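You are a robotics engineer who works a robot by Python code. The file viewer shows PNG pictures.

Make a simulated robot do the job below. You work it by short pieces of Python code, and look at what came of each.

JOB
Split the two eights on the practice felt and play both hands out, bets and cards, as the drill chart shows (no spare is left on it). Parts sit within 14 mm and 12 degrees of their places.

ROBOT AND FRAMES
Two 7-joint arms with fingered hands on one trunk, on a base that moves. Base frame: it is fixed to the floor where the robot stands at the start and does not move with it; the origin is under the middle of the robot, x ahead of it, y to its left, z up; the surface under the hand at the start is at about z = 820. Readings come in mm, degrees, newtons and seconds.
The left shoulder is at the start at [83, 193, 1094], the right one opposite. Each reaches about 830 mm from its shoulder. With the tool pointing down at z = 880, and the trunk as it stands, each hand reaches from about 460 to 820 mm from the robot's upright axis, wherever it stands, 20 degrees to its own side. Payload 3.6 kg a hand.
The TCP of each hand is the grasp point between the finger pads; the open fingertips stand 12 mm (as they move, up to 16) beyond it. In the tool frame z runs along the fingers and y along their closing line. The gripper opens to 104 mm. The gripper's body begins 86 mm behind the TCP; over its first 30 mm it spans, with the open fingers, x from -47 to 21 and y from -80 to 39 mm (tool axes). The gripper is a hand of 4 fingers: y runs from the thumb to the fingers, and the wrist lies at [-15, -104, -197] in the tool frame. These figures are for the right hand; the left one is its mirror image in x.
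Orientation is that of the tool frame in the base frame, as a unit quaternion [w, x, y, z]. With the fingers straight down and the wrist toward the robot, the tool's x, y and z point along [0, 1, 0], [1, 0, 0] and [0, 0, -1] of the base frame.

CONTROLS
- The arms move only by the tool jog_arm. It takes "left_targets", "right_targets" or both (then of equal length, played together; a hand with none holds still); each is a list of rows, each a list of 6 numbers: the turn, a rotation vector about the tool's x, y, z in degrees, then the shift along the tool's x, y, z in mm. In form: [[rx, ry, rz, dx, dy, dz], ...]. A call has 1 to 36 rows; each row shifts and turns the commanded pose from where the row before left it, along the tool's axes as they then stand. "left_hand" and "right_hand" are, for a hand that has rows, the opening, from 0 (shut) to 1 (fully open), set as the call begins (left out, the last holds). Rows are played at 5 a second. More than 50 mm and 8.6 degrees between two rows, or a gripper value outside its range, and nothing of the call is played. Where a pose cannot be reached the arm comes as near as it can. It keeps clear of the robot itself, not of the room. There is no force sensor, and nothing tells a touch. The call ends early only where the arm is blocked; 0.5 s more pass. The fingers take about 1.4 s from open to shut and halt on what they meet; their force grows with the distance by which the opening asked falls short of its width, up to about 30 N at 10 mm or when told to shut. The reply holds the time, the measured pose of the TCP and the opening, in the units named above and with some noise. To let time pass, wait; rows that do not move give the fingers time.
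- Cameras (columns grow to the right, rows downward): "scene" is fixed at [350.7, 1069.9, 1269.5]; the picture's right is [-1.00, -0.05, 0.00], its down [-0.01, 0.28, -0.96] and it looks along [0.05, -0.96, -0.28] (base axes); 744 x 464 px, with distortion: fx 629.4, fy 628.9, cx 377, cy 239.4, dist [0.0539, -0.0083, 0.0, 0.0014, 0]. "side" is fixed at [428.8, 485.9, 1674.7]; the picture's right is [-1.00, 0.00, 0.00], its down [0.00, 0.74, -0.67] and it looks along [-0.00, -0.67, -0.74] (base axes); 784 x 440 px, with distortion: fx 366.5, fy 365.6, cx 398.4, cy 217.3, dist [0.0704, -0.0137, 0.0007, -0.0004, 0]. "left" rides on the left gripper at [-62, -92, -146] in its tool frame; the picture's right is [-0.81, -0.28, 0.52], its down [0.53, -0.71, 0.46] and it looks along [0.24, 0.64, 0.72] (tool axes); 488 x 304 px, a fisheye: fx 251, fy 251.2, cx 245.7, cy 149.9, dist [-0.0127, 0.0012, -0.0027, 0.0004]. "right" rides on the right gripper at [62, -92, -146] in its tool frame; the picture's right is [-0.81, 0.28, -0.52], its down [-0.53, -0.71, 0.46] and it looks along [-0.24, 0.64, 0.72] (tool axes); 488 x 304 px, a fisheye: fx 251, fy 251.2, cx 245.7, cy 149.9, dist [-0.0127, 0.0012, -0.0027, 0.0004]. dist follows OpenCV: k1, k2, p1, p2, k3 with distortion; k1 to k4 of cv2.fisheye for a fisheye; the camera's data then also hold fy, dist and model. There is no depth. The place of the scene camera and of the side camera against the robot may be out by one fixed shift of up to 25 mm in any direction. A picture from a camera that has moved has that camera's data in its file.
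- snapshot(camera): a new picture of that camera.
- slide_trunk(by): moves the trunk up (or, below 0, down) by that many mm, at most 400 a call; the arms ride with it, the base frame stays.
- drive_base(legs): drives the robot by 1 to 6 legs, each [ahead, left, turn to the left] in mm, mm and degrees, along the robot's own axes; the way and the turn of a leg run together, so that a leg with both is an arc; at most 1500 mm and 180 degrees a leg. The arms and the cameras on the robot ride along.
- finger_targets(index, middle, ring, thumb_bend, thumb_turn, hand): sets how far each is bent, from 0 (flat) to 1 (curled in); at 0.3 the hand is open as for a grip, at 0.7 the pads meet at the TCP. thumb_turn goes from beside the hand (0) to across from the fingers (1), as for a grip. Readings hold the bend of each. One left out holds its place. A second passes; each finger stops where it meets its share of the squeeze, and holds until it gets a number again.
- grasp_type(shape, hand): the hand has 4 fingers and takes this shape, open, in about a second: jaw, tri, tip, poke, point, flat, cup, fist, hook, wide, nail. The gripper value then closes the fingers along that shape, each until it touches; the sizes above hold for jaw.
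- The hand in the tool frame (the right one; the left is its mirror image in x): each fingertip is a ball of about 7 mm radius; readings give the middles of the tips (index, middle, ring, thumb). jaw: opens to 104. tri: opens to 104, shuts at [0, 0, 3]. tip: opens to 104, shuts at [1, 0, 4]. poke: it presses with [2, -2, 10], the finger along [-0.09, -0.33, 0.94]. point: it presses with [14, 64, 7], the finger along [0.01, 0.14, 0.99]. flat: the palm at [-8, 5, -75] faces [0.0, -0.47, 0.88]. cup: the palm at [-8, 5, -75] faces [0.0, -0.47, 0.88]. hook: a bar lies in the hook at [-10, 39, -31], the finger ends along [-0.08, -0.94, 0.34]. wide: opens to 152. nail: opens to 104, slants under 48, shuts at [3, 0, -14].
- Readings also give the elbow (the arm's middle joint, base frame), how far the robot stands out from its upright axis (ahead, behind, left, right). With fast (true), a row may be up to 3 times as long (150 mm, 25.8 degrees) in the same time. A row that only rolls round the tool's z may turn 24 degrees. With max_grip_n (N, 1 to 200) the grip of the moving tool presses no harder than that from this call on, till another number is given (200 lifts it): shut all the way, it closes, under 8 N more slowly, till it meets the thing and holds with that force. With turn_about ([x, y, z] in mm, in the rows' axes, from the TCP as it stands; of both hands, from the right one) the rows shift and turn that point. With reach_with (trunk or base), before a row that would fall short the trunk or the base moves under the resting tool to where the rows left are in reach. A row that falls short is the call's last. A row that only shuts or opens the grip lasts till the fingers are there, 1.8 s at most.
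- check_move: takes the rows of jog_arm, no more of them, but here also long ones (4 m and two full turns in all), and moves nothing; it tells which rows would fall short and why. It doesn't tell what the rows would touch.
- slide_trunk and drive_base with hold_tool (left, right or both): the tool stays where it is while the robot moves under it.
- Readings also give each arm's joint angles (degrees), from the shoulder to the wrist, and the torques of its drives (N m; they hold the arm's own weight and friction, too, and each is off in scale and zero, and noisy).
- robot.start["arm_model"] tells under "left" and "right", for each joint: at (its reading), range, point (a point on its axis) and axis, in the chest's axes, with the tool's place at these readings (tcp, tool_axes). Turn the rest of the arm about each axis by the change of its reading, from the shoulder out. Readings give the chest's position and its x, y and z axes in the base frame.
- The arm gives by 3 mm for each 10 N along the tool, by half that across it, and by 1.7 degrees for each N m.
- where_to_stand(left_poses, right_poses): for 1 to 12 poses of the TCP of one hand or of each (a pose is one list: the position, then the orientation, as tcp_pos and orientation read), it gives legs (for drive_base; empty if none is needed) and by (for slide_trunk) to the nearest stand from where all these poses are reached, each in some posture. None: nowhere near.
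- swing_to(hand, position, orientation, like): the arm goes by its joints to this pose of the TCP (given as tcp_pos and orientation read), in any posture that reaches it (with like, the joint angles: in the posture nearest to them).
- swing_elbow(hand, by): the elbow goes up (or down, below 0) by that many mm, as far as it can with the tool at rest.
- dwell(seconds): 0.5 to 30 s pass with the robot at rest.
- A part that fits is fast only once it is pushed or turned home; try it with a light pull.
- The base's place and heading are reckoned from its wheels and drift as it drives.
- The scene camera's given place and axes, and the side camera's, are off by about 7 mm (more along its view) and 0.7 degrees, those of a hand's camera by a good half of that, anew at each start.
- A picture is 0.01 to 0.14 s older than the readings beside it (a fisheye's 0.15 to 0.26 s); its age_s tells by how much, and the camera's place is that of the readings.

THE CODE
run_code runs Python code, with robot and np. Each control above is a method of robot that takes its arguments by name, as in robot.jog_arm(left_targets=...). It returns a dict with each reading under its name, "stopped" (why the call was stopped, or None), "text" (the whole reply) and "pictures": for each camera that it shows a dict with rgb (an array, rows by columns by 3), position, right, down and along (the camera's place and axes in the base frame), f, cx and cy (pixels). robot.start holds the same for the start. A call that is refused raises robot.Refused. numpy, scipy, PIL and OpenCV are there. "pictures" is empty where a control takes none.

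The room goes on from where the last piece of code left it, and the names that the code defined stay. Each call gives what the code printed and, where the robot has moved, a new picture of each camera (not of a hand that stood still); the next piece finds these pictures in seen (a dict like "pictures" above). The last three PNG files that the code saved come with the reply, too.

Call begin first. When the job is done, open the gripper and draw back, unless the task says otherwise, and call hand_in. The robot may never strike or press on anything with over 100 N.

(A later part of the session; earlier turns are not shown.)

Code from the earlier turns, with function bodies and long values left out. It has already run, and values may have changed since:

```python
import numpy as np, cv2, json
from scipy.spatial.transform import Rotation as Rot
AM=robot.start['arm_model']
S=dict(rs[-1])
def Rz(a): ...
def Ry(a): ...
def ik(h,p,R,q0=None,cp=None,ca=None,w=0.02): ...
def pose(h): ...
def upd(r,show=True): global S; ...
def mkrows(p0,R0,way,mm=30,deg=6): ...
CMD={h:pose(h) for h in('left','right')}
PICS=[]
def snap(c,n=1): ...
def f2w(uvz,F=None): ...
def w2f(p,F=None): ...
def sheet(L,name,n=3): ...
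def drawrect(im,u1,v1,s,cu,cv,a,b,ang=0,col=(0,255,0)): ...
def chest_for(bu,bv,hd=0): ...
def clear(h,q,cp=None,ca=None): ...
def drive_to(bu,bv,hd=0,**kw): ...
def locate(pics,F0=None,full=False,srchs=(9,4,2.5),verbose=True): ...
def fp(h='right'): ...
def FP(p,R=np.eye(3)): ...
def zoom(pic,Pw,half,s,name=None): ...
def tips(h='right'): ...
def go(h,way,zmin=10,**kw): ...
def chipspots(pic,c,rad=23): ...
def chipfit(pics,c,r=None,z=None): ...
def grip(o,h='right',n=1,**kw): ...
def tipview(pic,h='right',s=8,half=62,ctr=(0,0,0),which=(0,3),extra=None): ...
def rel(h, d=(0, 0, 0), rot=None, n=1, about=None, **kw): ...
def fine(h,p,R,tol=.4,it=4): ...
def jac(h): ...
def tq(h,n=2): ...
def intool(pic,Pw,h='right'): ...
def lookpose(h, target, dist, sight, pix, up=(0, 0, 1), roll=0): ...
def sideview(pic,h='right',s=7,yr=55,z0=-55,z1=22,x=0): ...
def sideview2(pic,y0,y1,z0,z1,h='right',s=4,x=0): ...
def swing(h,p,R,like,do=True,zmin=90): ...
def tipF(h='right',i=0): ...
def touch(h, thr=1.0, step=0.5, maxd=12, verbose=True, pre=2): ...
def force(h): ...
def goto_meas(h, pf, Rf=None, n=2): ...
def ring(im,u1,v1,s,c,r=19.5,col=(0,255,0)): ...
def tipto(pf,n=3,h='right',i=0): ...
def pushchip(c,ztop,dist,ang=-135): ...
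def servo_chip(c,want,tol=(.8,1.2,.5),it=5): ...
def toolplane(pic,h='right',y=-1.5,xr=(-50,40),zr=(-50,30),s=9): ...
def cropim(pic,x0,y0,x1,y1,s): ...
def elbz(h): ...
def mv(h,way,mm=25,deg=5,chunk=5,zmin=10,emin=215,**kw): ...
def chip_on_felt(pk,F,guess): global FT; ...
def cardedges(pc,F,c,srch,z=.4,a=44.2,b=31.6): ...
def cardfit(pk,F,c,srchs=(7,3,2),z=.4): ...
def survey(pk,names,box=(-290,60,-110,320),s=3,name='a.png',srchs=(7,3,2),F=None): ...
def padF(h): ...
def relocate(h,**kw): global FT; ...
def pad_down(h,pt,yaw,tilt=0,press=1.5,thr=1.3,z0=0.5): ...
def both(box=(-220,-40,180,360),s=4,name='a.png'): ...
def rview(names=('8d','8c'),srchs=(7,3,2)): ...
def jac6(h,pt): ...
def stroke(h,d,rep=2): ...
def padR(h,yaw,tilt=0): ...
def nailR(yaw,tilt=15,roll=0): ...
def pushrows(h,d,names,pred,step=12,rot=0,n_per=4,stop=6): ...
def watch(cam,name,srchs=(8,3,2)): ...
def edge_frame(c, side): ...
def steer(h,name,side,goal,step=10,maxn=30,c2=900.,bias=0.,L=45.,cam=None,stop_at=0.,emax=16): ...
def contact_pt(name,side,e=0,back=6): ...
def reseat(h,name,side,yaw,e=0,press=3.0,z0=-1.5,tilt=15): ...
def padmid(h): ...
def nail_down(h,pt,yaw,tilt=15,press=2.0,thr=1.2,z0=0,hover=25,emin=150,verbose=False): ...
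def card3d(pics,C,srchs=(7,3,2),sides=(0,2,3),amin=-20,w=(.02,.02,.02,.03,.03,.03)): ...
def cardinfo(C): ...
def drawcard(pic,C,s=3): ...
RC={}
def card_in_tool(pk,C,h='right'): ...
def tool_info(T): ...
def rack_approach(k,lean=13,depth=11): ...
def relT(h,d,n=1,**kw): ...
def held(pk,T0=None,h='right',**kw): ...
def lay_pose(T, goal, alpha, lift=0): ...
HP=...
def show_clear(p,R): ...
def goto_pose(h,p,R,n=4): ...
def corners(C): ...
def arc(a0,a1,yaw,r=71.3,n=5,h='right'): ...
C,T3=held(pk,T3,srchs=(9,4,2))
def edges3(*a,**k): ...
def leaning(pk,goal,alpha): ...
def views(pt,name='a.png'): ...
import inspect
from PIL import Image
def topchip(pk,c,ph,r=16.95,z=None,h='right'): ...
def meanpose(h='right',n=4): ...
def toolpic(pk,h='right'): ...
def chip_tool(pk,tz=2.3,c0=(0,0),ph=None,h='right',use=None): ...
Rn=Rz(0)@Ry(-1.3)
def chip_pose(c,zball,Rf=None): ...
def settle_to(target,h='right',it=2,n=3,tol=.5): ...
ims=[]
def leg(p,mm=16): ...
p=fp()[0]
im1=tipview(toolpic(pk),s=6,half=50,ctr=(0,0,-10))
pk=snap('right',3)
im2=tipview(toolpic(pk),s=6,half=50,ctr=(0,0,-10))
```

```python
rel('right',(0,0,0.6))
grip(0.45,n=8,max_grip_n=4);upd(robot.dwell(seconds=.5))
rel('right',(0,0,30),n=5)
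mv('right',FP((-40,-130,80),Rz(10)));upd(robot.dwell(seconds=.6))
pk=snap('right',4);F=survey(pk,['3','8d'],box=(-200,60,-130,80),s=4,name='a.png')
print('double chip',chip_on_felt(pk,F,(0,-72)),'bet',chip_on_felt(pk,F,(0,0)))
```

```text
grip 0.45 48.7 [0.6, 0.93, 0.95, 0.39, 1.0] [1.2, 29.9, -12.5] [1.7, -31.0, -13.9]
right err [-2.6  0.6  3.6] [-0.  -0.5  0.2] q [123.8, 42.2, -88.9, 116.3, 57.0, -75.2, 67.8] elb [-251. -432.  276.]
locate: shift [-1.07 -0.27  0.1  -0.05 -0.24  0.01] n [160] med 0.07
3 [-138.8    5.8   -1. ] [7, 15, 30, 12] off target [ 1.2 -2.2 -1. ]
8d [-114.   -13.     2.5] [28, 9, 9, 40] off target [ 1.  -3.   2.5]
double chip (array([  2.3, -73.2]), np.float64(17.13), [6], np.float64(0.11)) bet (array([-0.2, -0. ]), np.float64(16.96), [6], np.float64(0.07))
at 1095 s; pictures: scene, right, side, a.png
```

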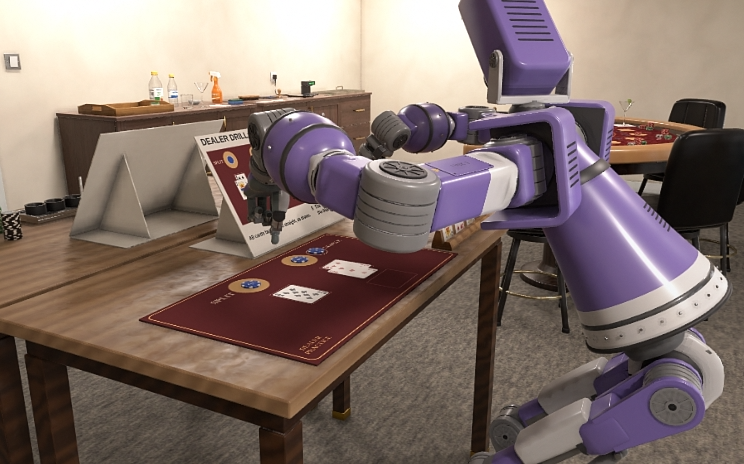

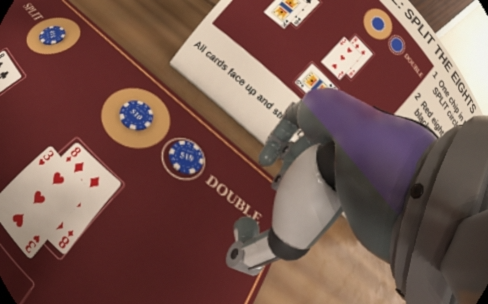

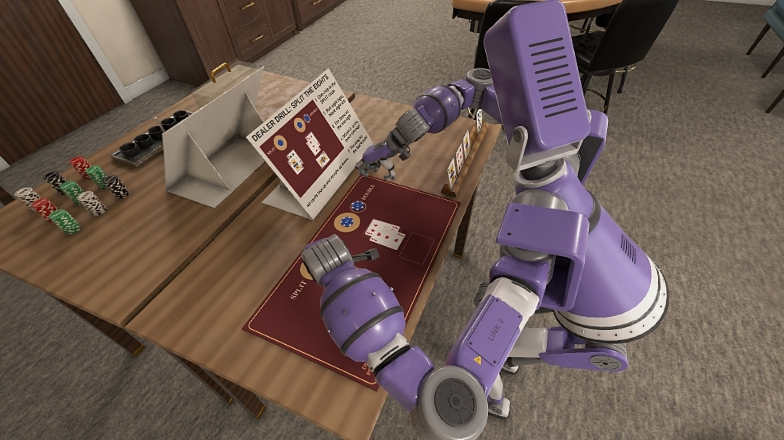

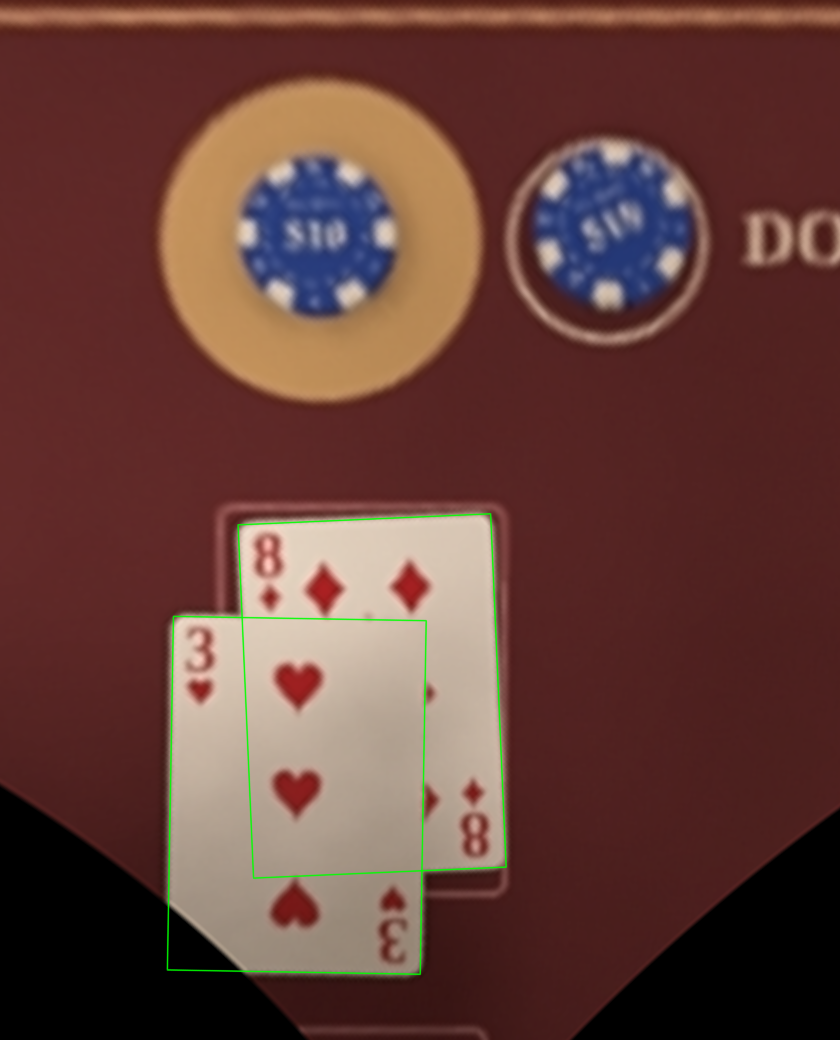

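```python
print(AM['right']['range']);print(tool_info(T));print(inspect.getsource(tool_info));print(HP)
for yaw in (90,-90):
    g=(-233,7.6,yaw);p,R=lay_pose(T,g,35,3)
    print(yaw,w2f(p).round());show_clear(p,R)
    q=np.array(S['right_joint angles'],float)
    # follow a path from the pose after the pick
    way=[FP((-130,-453,150),Ry(13)),FP((-150,-200,160),Rz(yaw*.3)@Ry(20)),FP((-200,-40,140),Rz(yaw*.7)@Ry(40)),lay_pose(T,g,35,50),(p,R)]
    p0,R0=CMD['right']
    for (p1,R1) in way:
        rv=Rot.from_matrix(R1@R0.T).as_rotvec()
        for s in np.linspace(0,1,7)[1:]:
            q,e=ik('right',p0+(p1-p0)*s,Rot.from_rotvec(rv*s).as_matrix()@R0,q)
        print('  ',q,e,clear('right',q));p0,R0=p1,R1
    c=robot.check_move(right_targets=mkrows(*CMD['right'],way,120,25));print(c['text'])
```

```text
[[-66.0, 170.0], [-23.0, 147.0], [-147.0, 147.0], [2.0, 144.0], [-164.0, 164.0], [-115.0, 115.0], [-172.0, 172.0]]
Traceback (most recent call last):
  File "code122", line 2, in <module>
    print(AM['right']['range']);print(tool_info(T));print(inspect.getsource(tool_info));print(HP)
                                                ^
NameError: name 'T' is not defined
at 1095 s; pictures: none, as the robot has not moved
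```

```python
print(HP)
for k,v in list(globals().items()):
    if isinstance(v,dict) and set(v.keys())>={'o','R'} and np.linalg.norm(v['o'])<80: print(k,tool_info(v))
Tn=dict(o=np.array([0,0,33.]),R=np.array([[0,0,-1.],[1,0,0],[0,-1,0]]).T)
for yaw in (90,-90):
    g=(-233,7.6,yaw);p,R=lay_pose(Tn,g,35,3)
    print(yaw,w2f(p).round());show_clear(p,R)
    q=np.array(S['right_joint angles'],float)
    way=[FP((-130,-453,150),Ry(13)),FP((-150,-200,160),Rz(yaw*.3)@Ry(20)),FP((-200,-40,140),Rz(yaw*.7)@Ry(40)),lay_pose(Tn,g,35,50),(p,R)]
    p0,R0=CMD['right']
    for (p1,R1) in way:
        rv=Rot.from_matrix(R1@R0.T).as_rotvec()
        for s in np.linspace(0,1,7)[1:]:
            q,e=ik('right',p0+(p1-p0)*s,Rot.from_rotvec(rv*s).as_matrix()@R0,q)
        print('  ',q,e,clear('right',q));p0,R0=p1,R1
    c=robot.check_move(right_targets=mkrows(*CMD['right'],way,120,25));print(c['text'])
```

```text
{'nail': (8, 12, 12), 'nail2': (-8, 12, 12), 'dip': (8, 21, -11), 'pip': (8, 31, -38), 'ringpip': (-25, 37, -27), 'ringpip2': (-25, 33, -22), 'mcp': (-10, 41, -86), 'cam': (62, -92, -146), 'wrist': (-15, -104, -197)}
T3 ('top mid', array([  1.1,   0.6, -13.3]), 'bottom mid', array([ 0.7, -3.9, 75. ]), 'left dir', array([0.998, 0.065, 0.007]))
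90 [-233.   27.   48.]
{'nail': [-241.0, 24.0, 31.0], 'nail2': [-225.0, 24.0, 31.0], 'dip': [-241.0, 48.0, 37.0], 'pip': [-241.0, 76.0, 44.0], 'ringpip': [-208.0, 70.0, 33.0], 'ringpip2': [-208.0, 64.0, 33.0], 'mcp': [-223.0, 121.0, 63.0], 'cam': [-295.0, 93.0, 207.0], 'wrist': [-218.0, 128.0, 246.0]}
   [132.2  85.4 -81.5 108.7  86.9 -84.3  23.1] 0.0 (array([-451., -554.,  282.]), array([-188., -468.,  366.]))
   [134.4  53.3 -81.2 120.2  93.9 -89.   40.7] 0.0 (array([-298., -478.,  314.]), array([-171., -227.,  381.]))
   [133.7  13.6 -85.3 102.2 102.9 -97.5  26.4] 0.0 (array([-198., -291.,  328.]), array([-166.,   -5.,  358.]))
   [ 131.1  -10.5  -92.8   88.9  100.8 -103.7    8.9] 0.0 (array([-203., -160.,  310.]), array([-218.,  128.,  293.]))
   [126.8 -11.  -97.5  88.9  96.7 -99.7   9.2] 0.0 (array([-201., -158.,  285.]), array([-218.,  128.,  246.]))
every row is in reach
right fingertips at the last pose, as now bent (base frame): [[381.0, -108.0, 856.0], [394.0, -103.0, 904.0], [410.0, -105.0, 911.0], [367.0, -139.0, 907.0]]
-90 [-233.  -11.   48.]
{'nail': [-225.0, -8.0, 31.0], 'nail2': [-241.0, -8.0, 31.0], 'dip': [-225.0, -32.0, 37.0], 'pip': [-225.0, -60.0, 44.0], 'ringpip': [-258.0, -55.0, 33.0], 'ringpip2': [-258.0, -48.0, 33.0], 'mcp': [-243.0, -105.0, 63.0], 'cam': [-171.0, -78.0, 207.0], 'wrist': [-248.0, -113.0, 246.0]}
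   [132.2  85.4 -81.5 108.7  86.9 -84.3  23.1] 0.0 (array([-451., -554.,  282.]), array([-188., -468.,  366.]))
   [ 136.6   49.6  -83.1  122.6   89.8 -102.6   98.3] 0.0 (array([-286., -464.,  325.]), array([-184., -199.,  381.]))
   [132.8  29.5 -83.1 118.3 104.4 -93.5 152.9] 0.0 (array([-221., -374.,  321.]), array([-192.,  -89.,  358.]))
   [ 169.    21.6 -131.3  132.9  119.6  -31.9  171. ] 5.8 (array([-281., -340.,  470.]), array([-239., -115.,  293.]))
   [ 169.    11.  -141.8  132.8  118.4  -17.1  171. ] 5.9 (array([-270., -288.,  476.]), array([-239., -114.,  246.]))
right hand would fall short: row 10, 11 (row 10: joint 1, 7 at its end (1 is at the shoulder); short by 3.0 mm and 2.0 degrees; another posture of the arm reaches the last pose; with reach_with the robot looks for a place from which the rows are in reach)
right fingertips at the last pose, as now bent (base frame): [[345.0, -194.0, 856.0], [332.0, -198.0, 904.0], [316.0, -196.0, 911.0], [359.0, -163.0, 907.0]]
at 1095 s; pictures: scene, side
```

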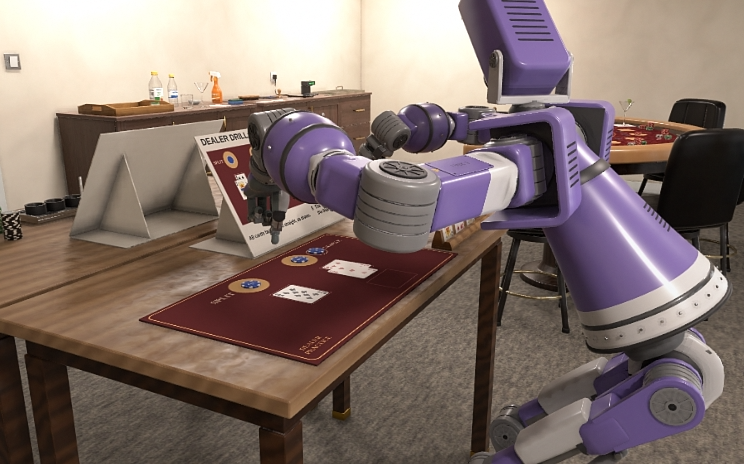

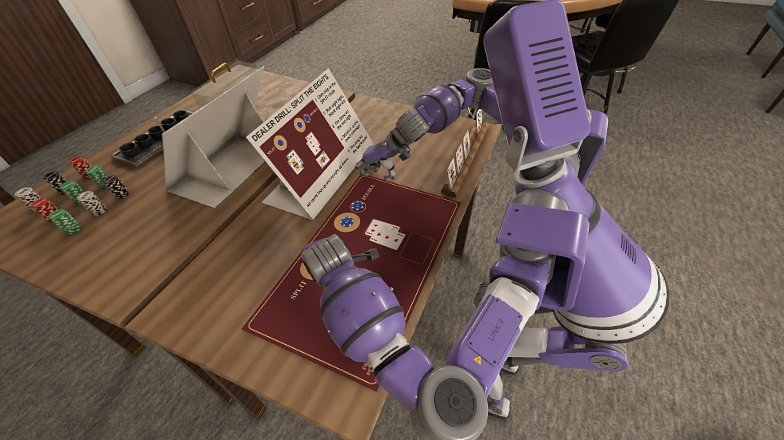

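```python
mv('left',FP((-90,340,140),Rz(-50)),emin=150)
mv('right',FP((-80,-200,150),Rz(5)))
upd(robot.grasp_type(shape='tri',hand='right'));grip(0.3,n=6,max_grip_n=3)
mv('right',FP((-110,-300,170),Ry(6)));pk=relocate('right',full=True)
mv('right',FP((-170,-453,170),Ry(13)))
CQ=rack_approach('Q')
```

```text
left err [ 3.3 -0.9 -0.5] [-0.5  0.3 -0.1] q [111.5, 80.9, -64.3, 90.0, 112.8, -76.0, -41.2] elb [-423.  446.  270.]
right err [-0.7  0.1  1.9] [ 0.  -0.   0.2] q [129.1, 55.2, -82.5, 125.2, 66.9, -82.4, 65.3] elb [-304. -488.  305.]
grip 0.3 32.4 [0.58, 0.58, 0.95, 0.58, 1.0] [7.7, 22.9, 4.1] [-0.3, -24.0, 2.4]
right err [ 0.4 -4.1  2.2] [ 0.  -0.2  0.2] q [130.8, 70.4, -77.5, 123.4, 78.5, -86.1, 52.2] elb [-372. -530.  301.]
locate: shift [-1.36 -0.13 -0.42 -0.14 -0.29 -0.09] n [146] med 0.09
right err [ 3.2 -2.3  1.9] [ 0.1 -0.3  0.5] q [128.0, 91.2, -72.5, 114.9, 89.7, -88.2, 23.2] elb [-481. -558.  284.]
right err [0.3 0.5 0.7] [ 0.1 -0.3  0.5] q [128.9, 101.8, -77.1, 125.1, 90.1, -83.5, 23.3] elb [-538. -557.  269.]
right err [-0.6  0.1  2.7] [-0.  -0.3  0.5] q [126.2, 104.7, -80.1, 127.6, 87.7, -78.3, 23.1] elb [-552. -555.  271.]
('top mid', array([-5.8, 11.3, 39.7]), 'bottom mid', array([ -5.3,  10.2, 128.1]), 'left dir', array([ 1.   , -0.012, -0.006])) [[27, 0, 30, 7]] 0.07
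('top mid', array([  1.9,  -0.9, -16.5]), 'bottom mid', array([ 1.9, -1.6, 71.9]), 'left dir', array([ 0.999, -0.033, -0.   ])) [[15, 0, 30, 1]] 0.05
at 1112 s; pictures: scene, right, left, side, a.png
```

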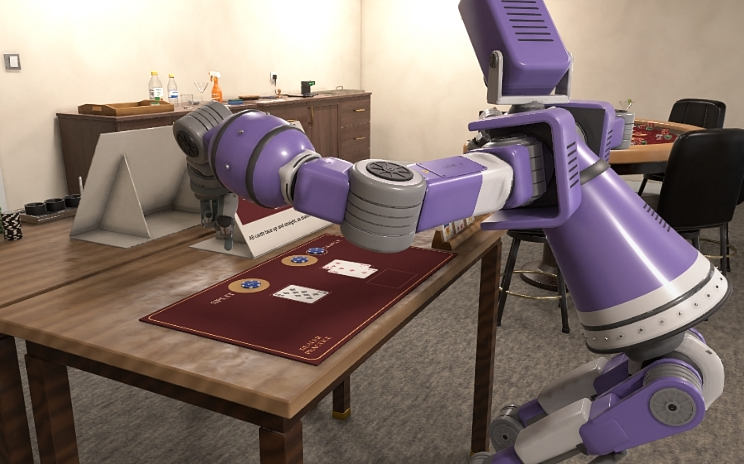

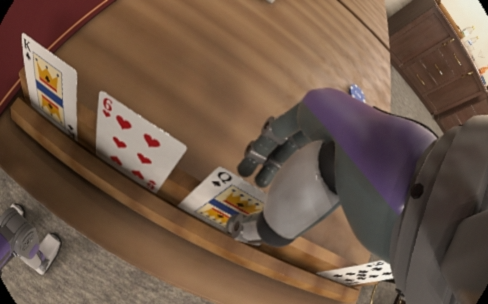

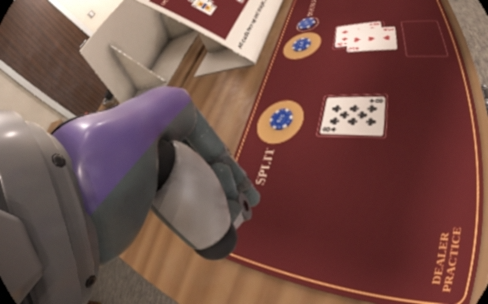

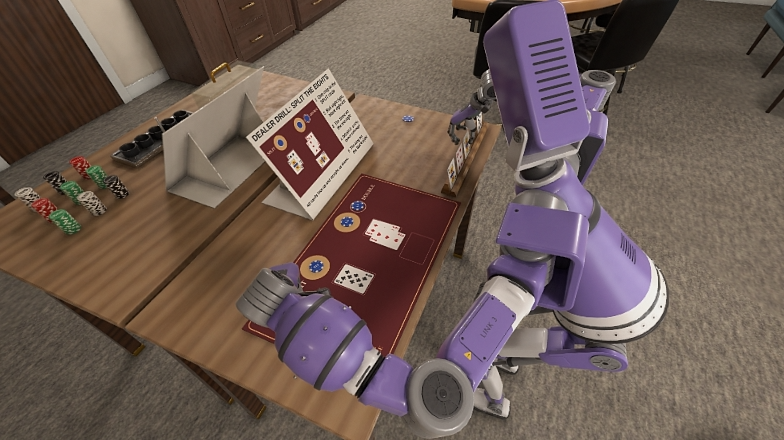

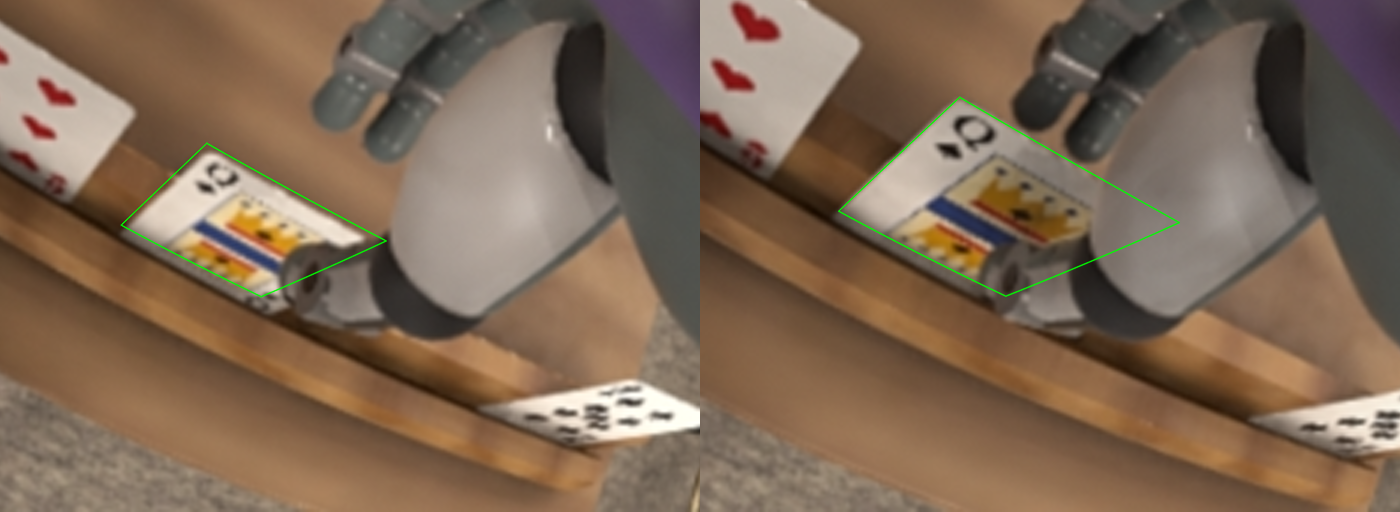

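```python
pa,pb=PICS[-2],PICS[-1]
print('prior',tool_info(card_in_tool(pb,RC['Q'])), tool_info(card_in_tool(pa,RC['Q'])))
print(w2f(pa['S']['right_tcp_pos']).round(1),w2f(pb['S']['right_tcp_pos']).round(1))
C2,n,e=card3d([pa,pb],RC['Q'],w=(.05,.05,.05,.3,.3,.3));print(tool_info(card_in_tool(pb,C2)),n,e,corners(C2),corners(RC['Q']))
sheet([drawcard(pa,C2)[400:,400:1100],drawcard(pb,C2)[400:,400:1100],drawcard(pa,RC['Q'])[400:,400:1100],drawcard(pb,RC['Q'])[400:,400:1100]],'a.png',2)
```

```text
prior ('top mid', array([  5.4, -10.7, -29.6]), 'bottom mid', array([  5.7, -11.6,  58.8]), 'left dir', array([ 1.   , -0.007, -0.004])) ('top mid', array([ 0.1,  1.2, 22.7]), 'bottom mid', array([  0.7,   0.3, 111.1]), 'left dir', array([ 1.   , -0.005, -0.007]))
[-222.7 -453.8  110.2] [-222.5 -458.8   56.6]
('top mid', array([  4.4, -10.3, -29.7]), 'bottom mid', array([ 0.6,  1.4, 57.9]), 'left dir', array([0.999, 0.007, 0.043])) [[25, 0, 30, 2], [13, 0, 30, 0]] 0.15 [[-226.2, -422.9, 86.6], [-225.8, -486.1, 89.0], [-233.8, -489.6, 1.1], [-234.2, -426.5, -1.4]] [[-226.9, -422.0, 88.1], [-226.1, -485.2, 87.6], [-246.6, -484.7, 1.6], [-247.3, -421.5, 2.1]]
at 1112 s; pictures: a.png
```

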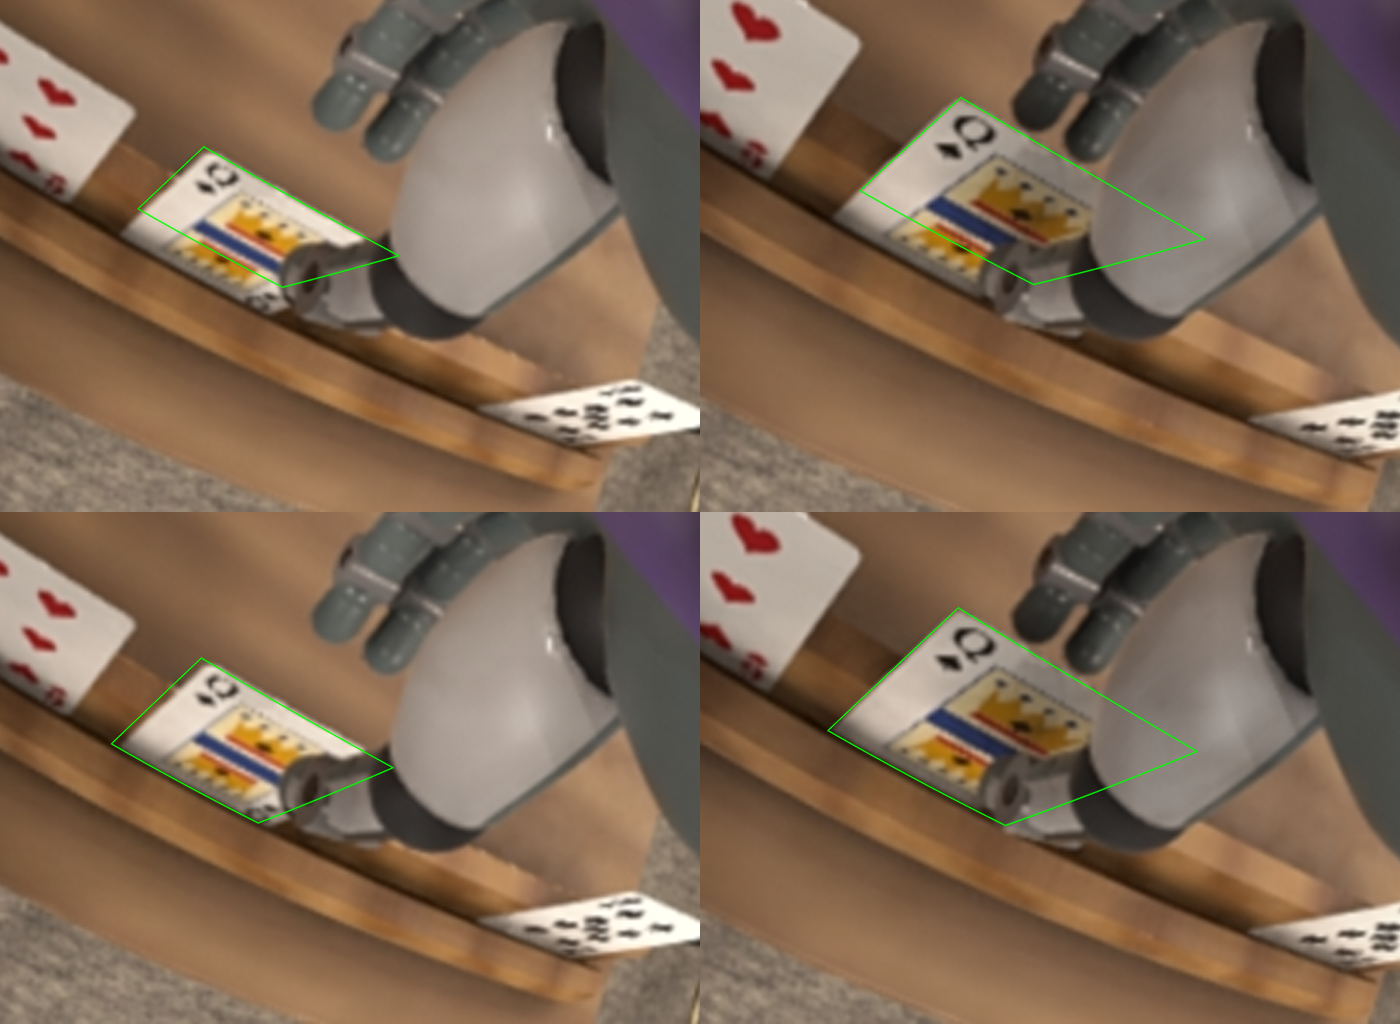

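```python
relT('right',(4.4,-10.8,-16.5),n=5);upd(robot.dwell(seconds=.6));pc_=snap('right',3)
print('prior',tool_info(card_in_tool(pc_,RC['Q'])))
C2,n,e=card3d([pa,pb,pc_],RC['Q'],w=(.05,.05,.05,3,3,3));print(tool_info(card_in_tool(pc_,C2)),n,e,corners(C2))
sheet([drawcard(pc_,C2)[300:,400:1100],drawcard(pc_,RC['Q'])[300:,400:1100]],'a.png',2)
```

```text
prior ('top mid', array([  1.7,  -0.9, -12.1]), 'bottom mid', array([ 2. , -1.8, 76.3]), 'left dir', array([ 1.   , -0.007, -0.004]))
('top mid', array([  0.3,  -0.2, -11.9]), 'bottom mid', array([ 0.7, -1. , 76.4]), 'left dir', array([ 1.   , -0.017, -0.005])) [[25, 0, 30, 4], [13, 0, 30, 0], [19, 0, 30, 0]] 0.28 [[-226.6, -423.5, 87.9], [-225.3, -486.6, 87.1], [-245.6, -486.0, 1.1], [-246.9, -422.8, 1.9]]
at 1114 s; pictures: scene, right, side, a.png
```

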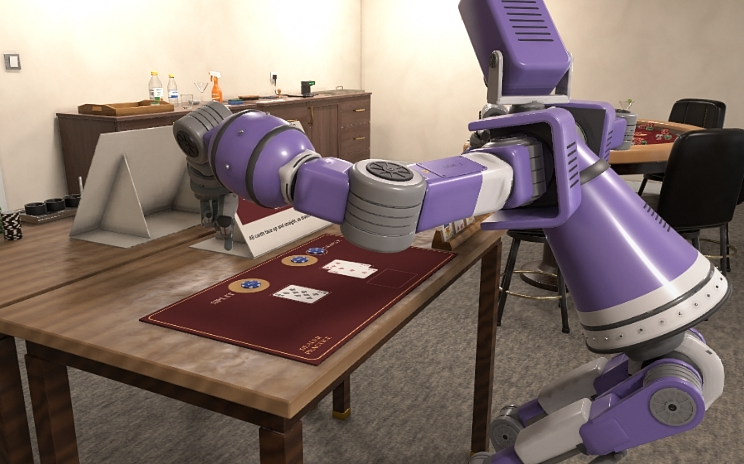

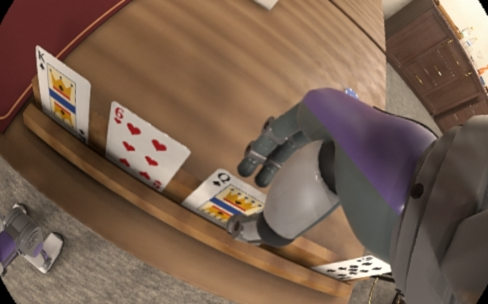

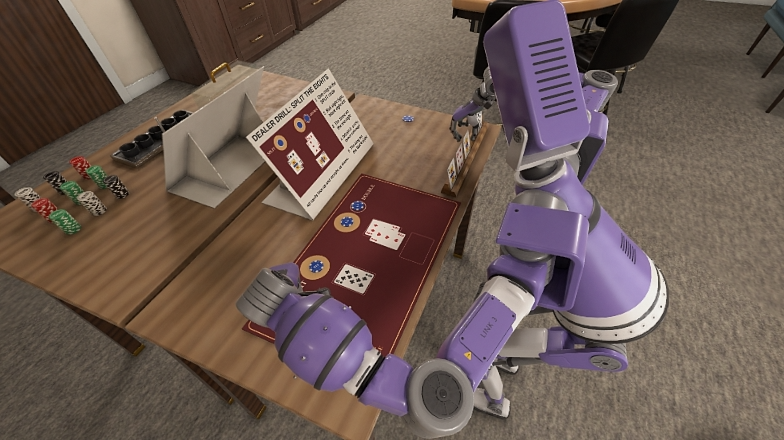

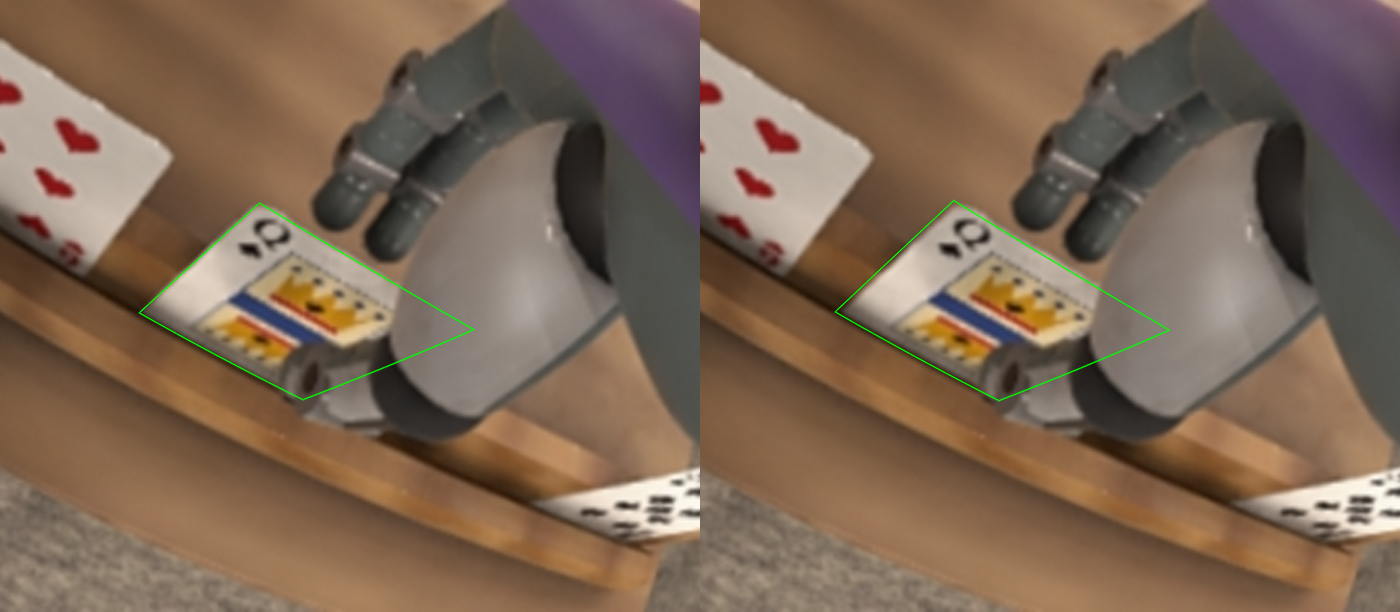

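```python
relT('right',(0,-1,1))
grip(0.12,n=4);grip(0.0,n=8,max_grip_n=3)
relT('right',(0,0,-12),n=4);upd(robot.dwell(seconds=.5));pk=snap('right',2);im1=pk['rgb']
relT('right',(0,0,-28),n=5);rel('right',(5,0,25),n=3)
mv('right',FP((-130,-453,155),Ry(13)));upd(robot.dwell(seconds=.6))
pk=snap('right',3);C,TQ=held(pk,T3)
sheet([cv2.resize(im1,None,fx=3,fy=3,interpolation=cv2.INTER_CUBIC)[300:,400:1100],drawcard(pk,C)[300:,400:1100]],'a.png',2)
```

```text
grip 0.12 12.6 [0.65, 0.66, 0.95, 0.65, 1.0] [8.8, 13.3, 4.2] [-0.1, -15.5, 3.0]
grip 0.0 0.0 [0.68, 0.7, 0.99, 0.7, 1.0] [9.4, 3.8, 5.1] [-0.3, -7.6, 3.5]
right err [ 2.6 -1.   0.5] [ 0.3 -0.1  0.4] q [125.3, 84.9, -73.9, 108.4, 86.6, -85.3, 22.9] elb [-446. -555.  280.]
('top mid', array([  0.5,   0.2, -15.9]), 'bottom mid', array([ 1.4, -6.2, 72.2]), 'left dir', array([ 1.   , -0.028, -0.012])) [[6, 28, 40, 25]] 0.04
at 1124 s; pictures: scene, right, side, a.png
```

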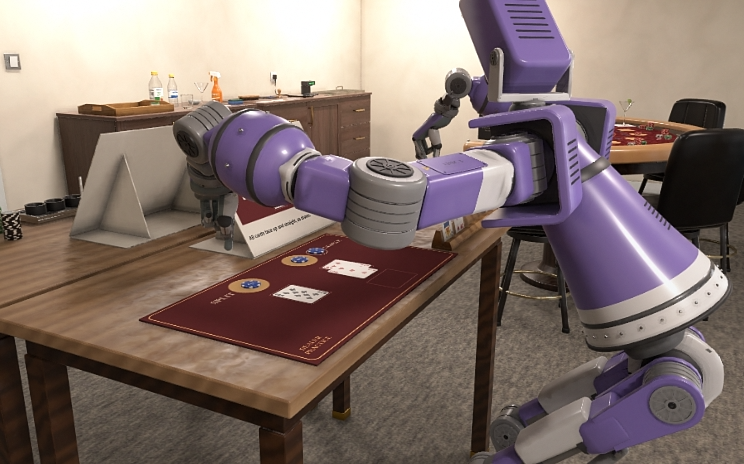

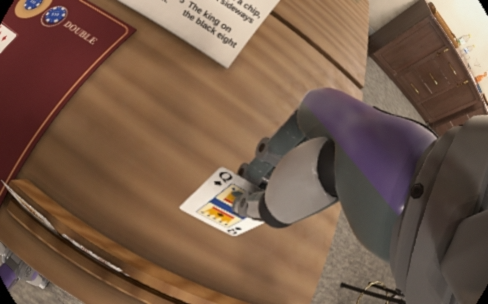

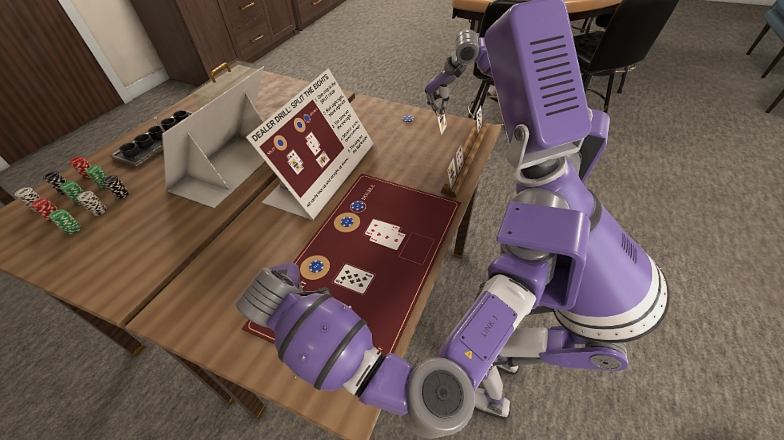

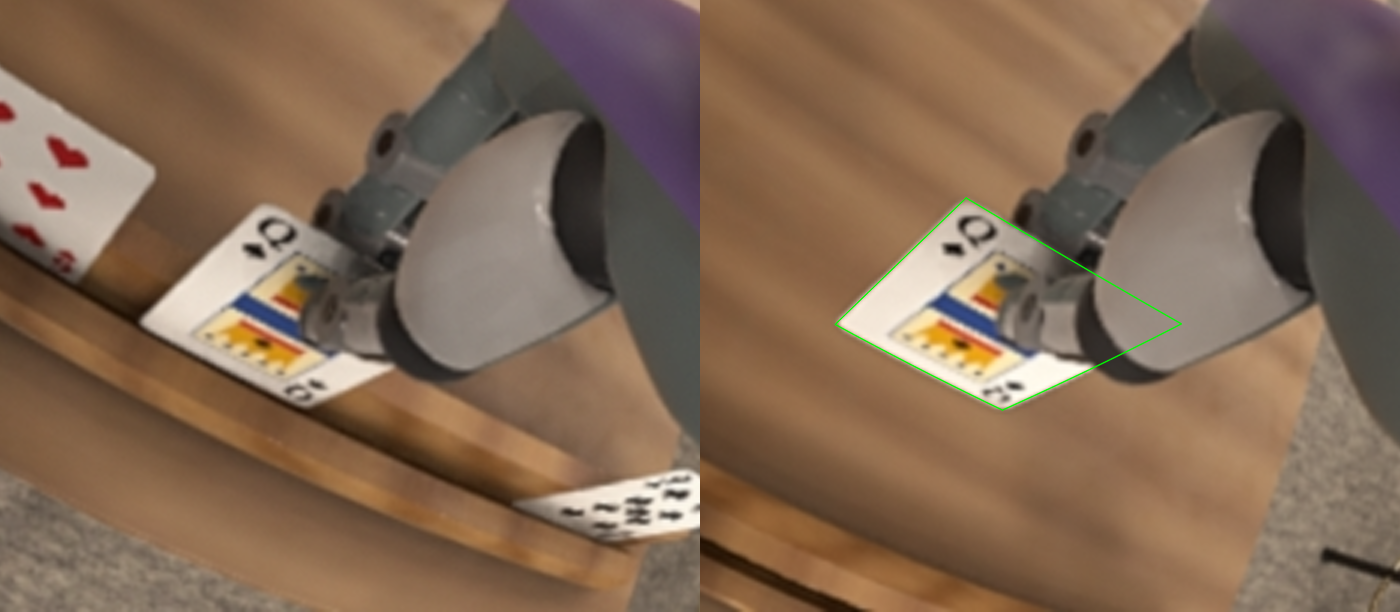

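```python
gQ=(-233,14.5,92)
mv('right',[FP((-120,-330,160),Rz(10)@Ry(16)),FP((-140,-180,160),Rz(30)@Ry(22))],emin=215)
mv('right',[FP((-200,-40,140),Rz(63)@Ry(40)),lay_pose(TQ,gQ,35,50)],emin=205)
pk=relocate('right',full=True);C,TQ=held(pk,TQ)
print(corners(C));show_clear(*lay_pose(TQ,gQ,35,0))
Image.fromarray(drawcard(pk,C,2)).save('a.png')
```

```text
right err [-4.3 -0.1  1.5] [ 0.1 -0.2  0.4] q [132.6, 48.2, -79.5, 116.7, 94.0, -91.3, 39.0] elb [-275. -461.  314.]
right err [-2.5  0.3  1. ] [-0.1 -0.1  0.3] q [130.9, -8.8, -91.7, 93.6, 98.2, -100.9, 10.4] elb [-200. -169.  312.]
locate: shift [-0.98 -1.17  1.83  0.17  0.26  0.01] n [129] med 0.04
('top mid', array([  1.1,  -1.4, -15.4]), 'bottom mid', array([ 4.4, -8.4, 72.6]), 'left dir', array([ 0.999, -0.002, -0.037])) [[3, 28, 40, 20]] 0.06
[[-267.7, 42.7, 100.7], [-204.5, 42.8, 101.2], [-203.9, -30.1, 51.2], [-267.1, -30.2, 50.7]]
{'nail': [-239.0, 30.0, 23.0], 'nail2': [-223.0, 31.0, 23.0], 'dip': [-241.0, 53.0, 31.0], 'pip': [-243.0, 80.0, 40.0], 'ringpip': [-209.0, 78.0, 29.0], 'ringpip2': [-209.0, 71.0, 29.0], 'mcp': [-228.0, 125.0, 63.0], 'cam': [-301.0, 82.0, 202.0], 'wrist': [-227.0, 118.0, 246.0]}
at 1134 s; pictures: scene, right, side, a.png
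```

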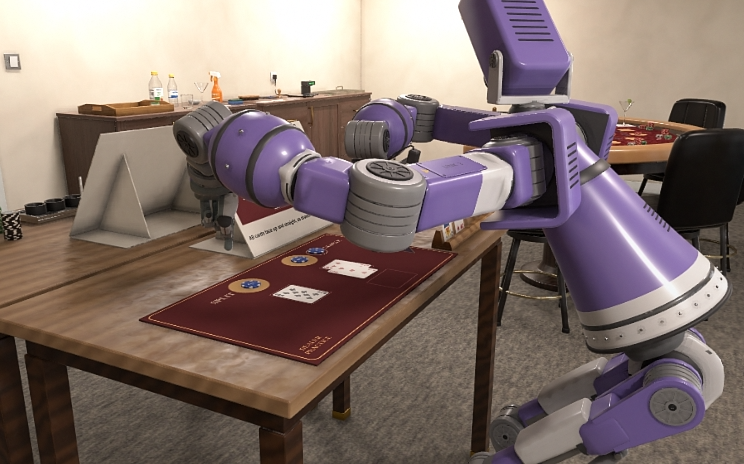

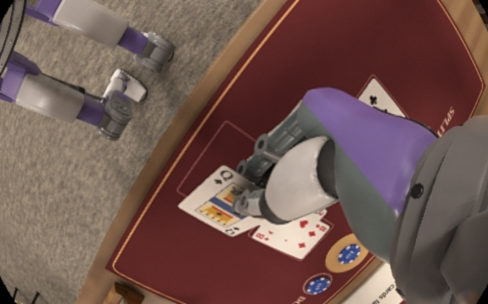

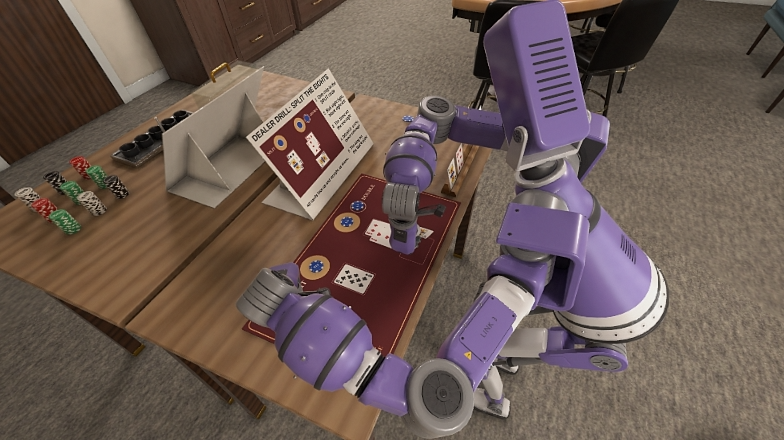

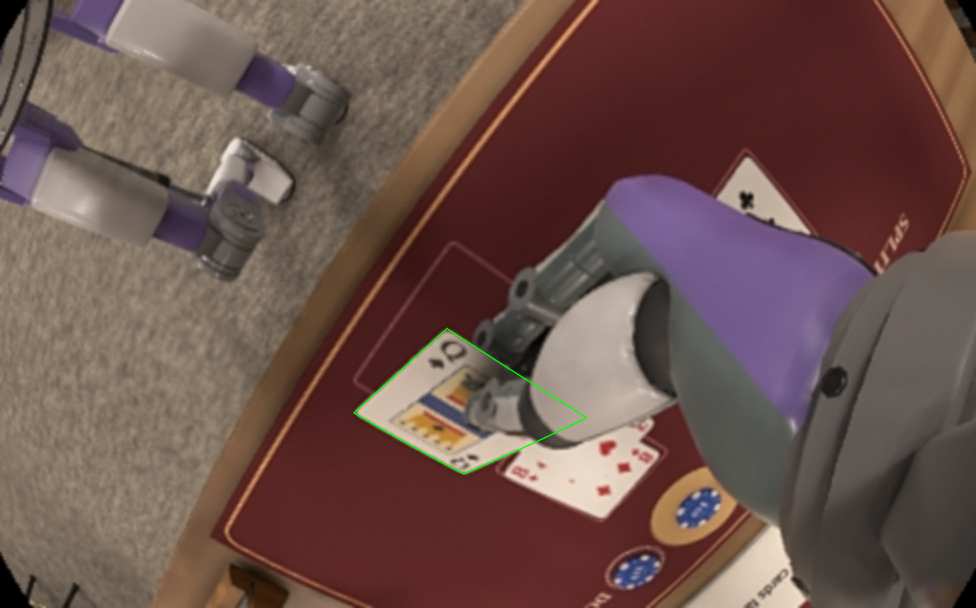

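```python
goto_pose('right',*lay_pose(TQ,gQ,35,15),n=6);pk=relocate('right',full=True);C,TQ=held(pk,TQ);print(corners(C))
goto_pose('right',*lay_pose(TQ,gQ,35,3),n=5);pk=relocate('right',full=True);C,TQ=held(pk,TQ);print(corners(C))
show_clear(*pose('right'))
pl=snap('left',3)
sheet([drawcard(pk,C)[300:,400:1100],zoom(pl,f2w((-233,30,20)),51,6)[0]],'a.png',2)
```

```text
locate: shift [ 0.11  1.2   0.28  0.03  0.07 -0.03] n [119] med 0.05
('top mid', array([  1.2,  -1.4, -16. ]), 'bottom mid', array([ 1. , -7.7, 72.2]), 'left dir', array([ 1.   , -0.003,  0.003])) [[6, 28, 40, 11]] 0.02
[[-265.3, 41.3, 66.2], [-202.3, 45.1, 67.5], [-196.8, -27.2, 16.9], [-259.9, -30.9, 15.5]]
locate: shift [ 1.23 -0.9  -0.59  0.04 -0.06  0.09] n [106] med 0.04
('top mid', array([  0.9,  -1.3, -15.4]), 'bottom mid', array([ 0.4, -7.9, 72.8]), 'left dir', array([ 1.   , -0.002,  0.006])) [[6, 28, 40, 23]] 0.04
[[-265.7, 41.0, 53.1], [-202.6, 43.4, 53.1], [-199.8, -28.7, 2.1], [-262.9, -31.1, 2.0]]
{'nail': [-241.0, 29.0, 25.0], 'nail2': [-225.0, 30.0, 25.0], 'dip': [-242.0, 53.0, 33.0], 'pip': [-242.0, 80.0, 43.0], 'ringpip': [-209.0, 76.0, 31.0], 'ringpip2': [-209.0, 70.0, 31.0], 'mcp': [-226.0, 124.0, 66.0], 'cam': [-296.0, 83.0, 206.0], 'wrist': [-220.0, 117.0, 248.0]}
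at 1138 s; pictures: scene, right, side, a.png
```

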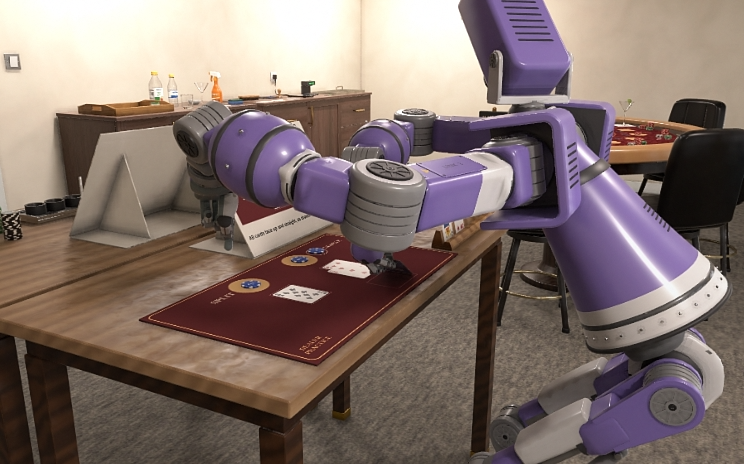

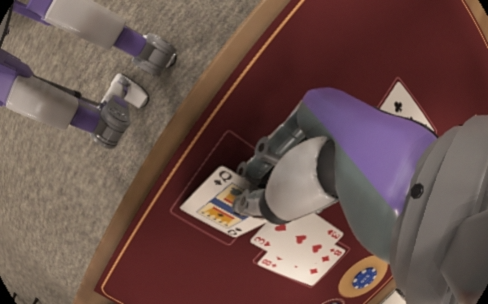

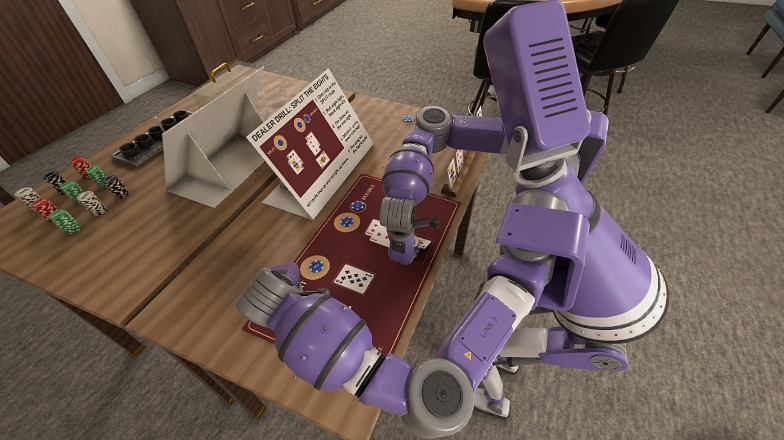

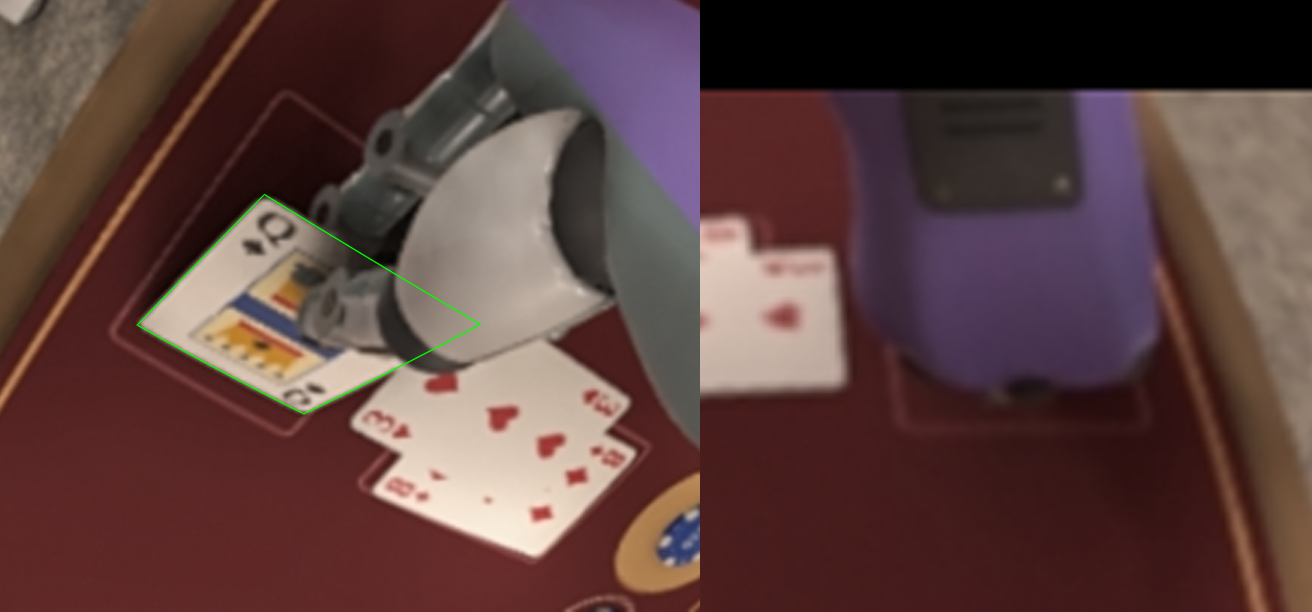

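```python
rel('right',(0,0,-2.2),n=3)
arc(35,26,92,r=69.3);pk=relocate('right',full=True);C=leaning(pk,gQ,26);im1=drawcard(pk,C)[300:,400:1100];show_clear(*pose('right'))
arc(26,20,92,r=69.3);pk=relocate('right',full=True);C=leaning(pk,gQ,20);im2=drawcard(pk,C)[300:,400:1100];show_clear(*pose('right'))
print(S['right_bend'],np.array(S['right_fingertips']).tolist())
sheet([im1,im2],'a.png',2)
```

```text
locate: shift [-0.08  1.42  0.31 -0.04 -0.   -0.07] n [95] med 0.05
[[-265.5, 47.5, 41.5], [-202.4, 49.4, 41.6], [-199.9, -29.4, 1.6], [-263.1, -31.3, 1.5]] [[6, 28, 40, 28]] 0.05
{'nail': [-241.0, 33.0, 16.0], 'nail2': [-225.0, 34.0, 16.0], 'dip': [-242.0, 57.0, 24.0], 'pip': [-243.0, 84.0, 34.0], 'ringpip': [-210.0, 80.0, 22.0], 'ringpip2': [-210.0, 74.0, 22.0], 'mcp': [-226.0, 128.0, 57.0], 'cam': [-297.0, 87.0, 197.0], 'wrist': [-221.0, 121.0, 239.0]}
locate: shift [-0.56 -1.51  0.68  0.01  0.06 -0.04] n [93] med 0.04
[[-265.3, 51.9, 32.3], [-202.1, 53.7, 32.4], [-199.6, -29.1, 1.7], [-262.8, -31.0, 1.6]] [[6, 28, 40, 29]] 0.04
{'nail': [-240.0, 38.0, 7.0], 'nail2': [-224.0, 38.0, 7.0], 'dip': [-241.0, 61.0, 15.0], 'pip': [-241.0, 89.0, 24.0], 'ringpip': [-208.0, 85.0, 13.0], 'ringpip2': [-208.0, 79.0, 12.0], 'mcp': [-225.0, 132.0, 47.0], 'cam': [-295.0, 92.0, 188.0], 'wrist': [-219.0, 126.0, 230.0]}
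[0.7, 0.71, 0.99, 0.7, 1.0] [[8.8, 4.1, 3.8], [-9.5, 4.6, 3.9], [-25.1, -5.6, -60.6], [1.6, -7.5, 2.7]]
at 1142 s; pictures: scene, right, side, a.png
```

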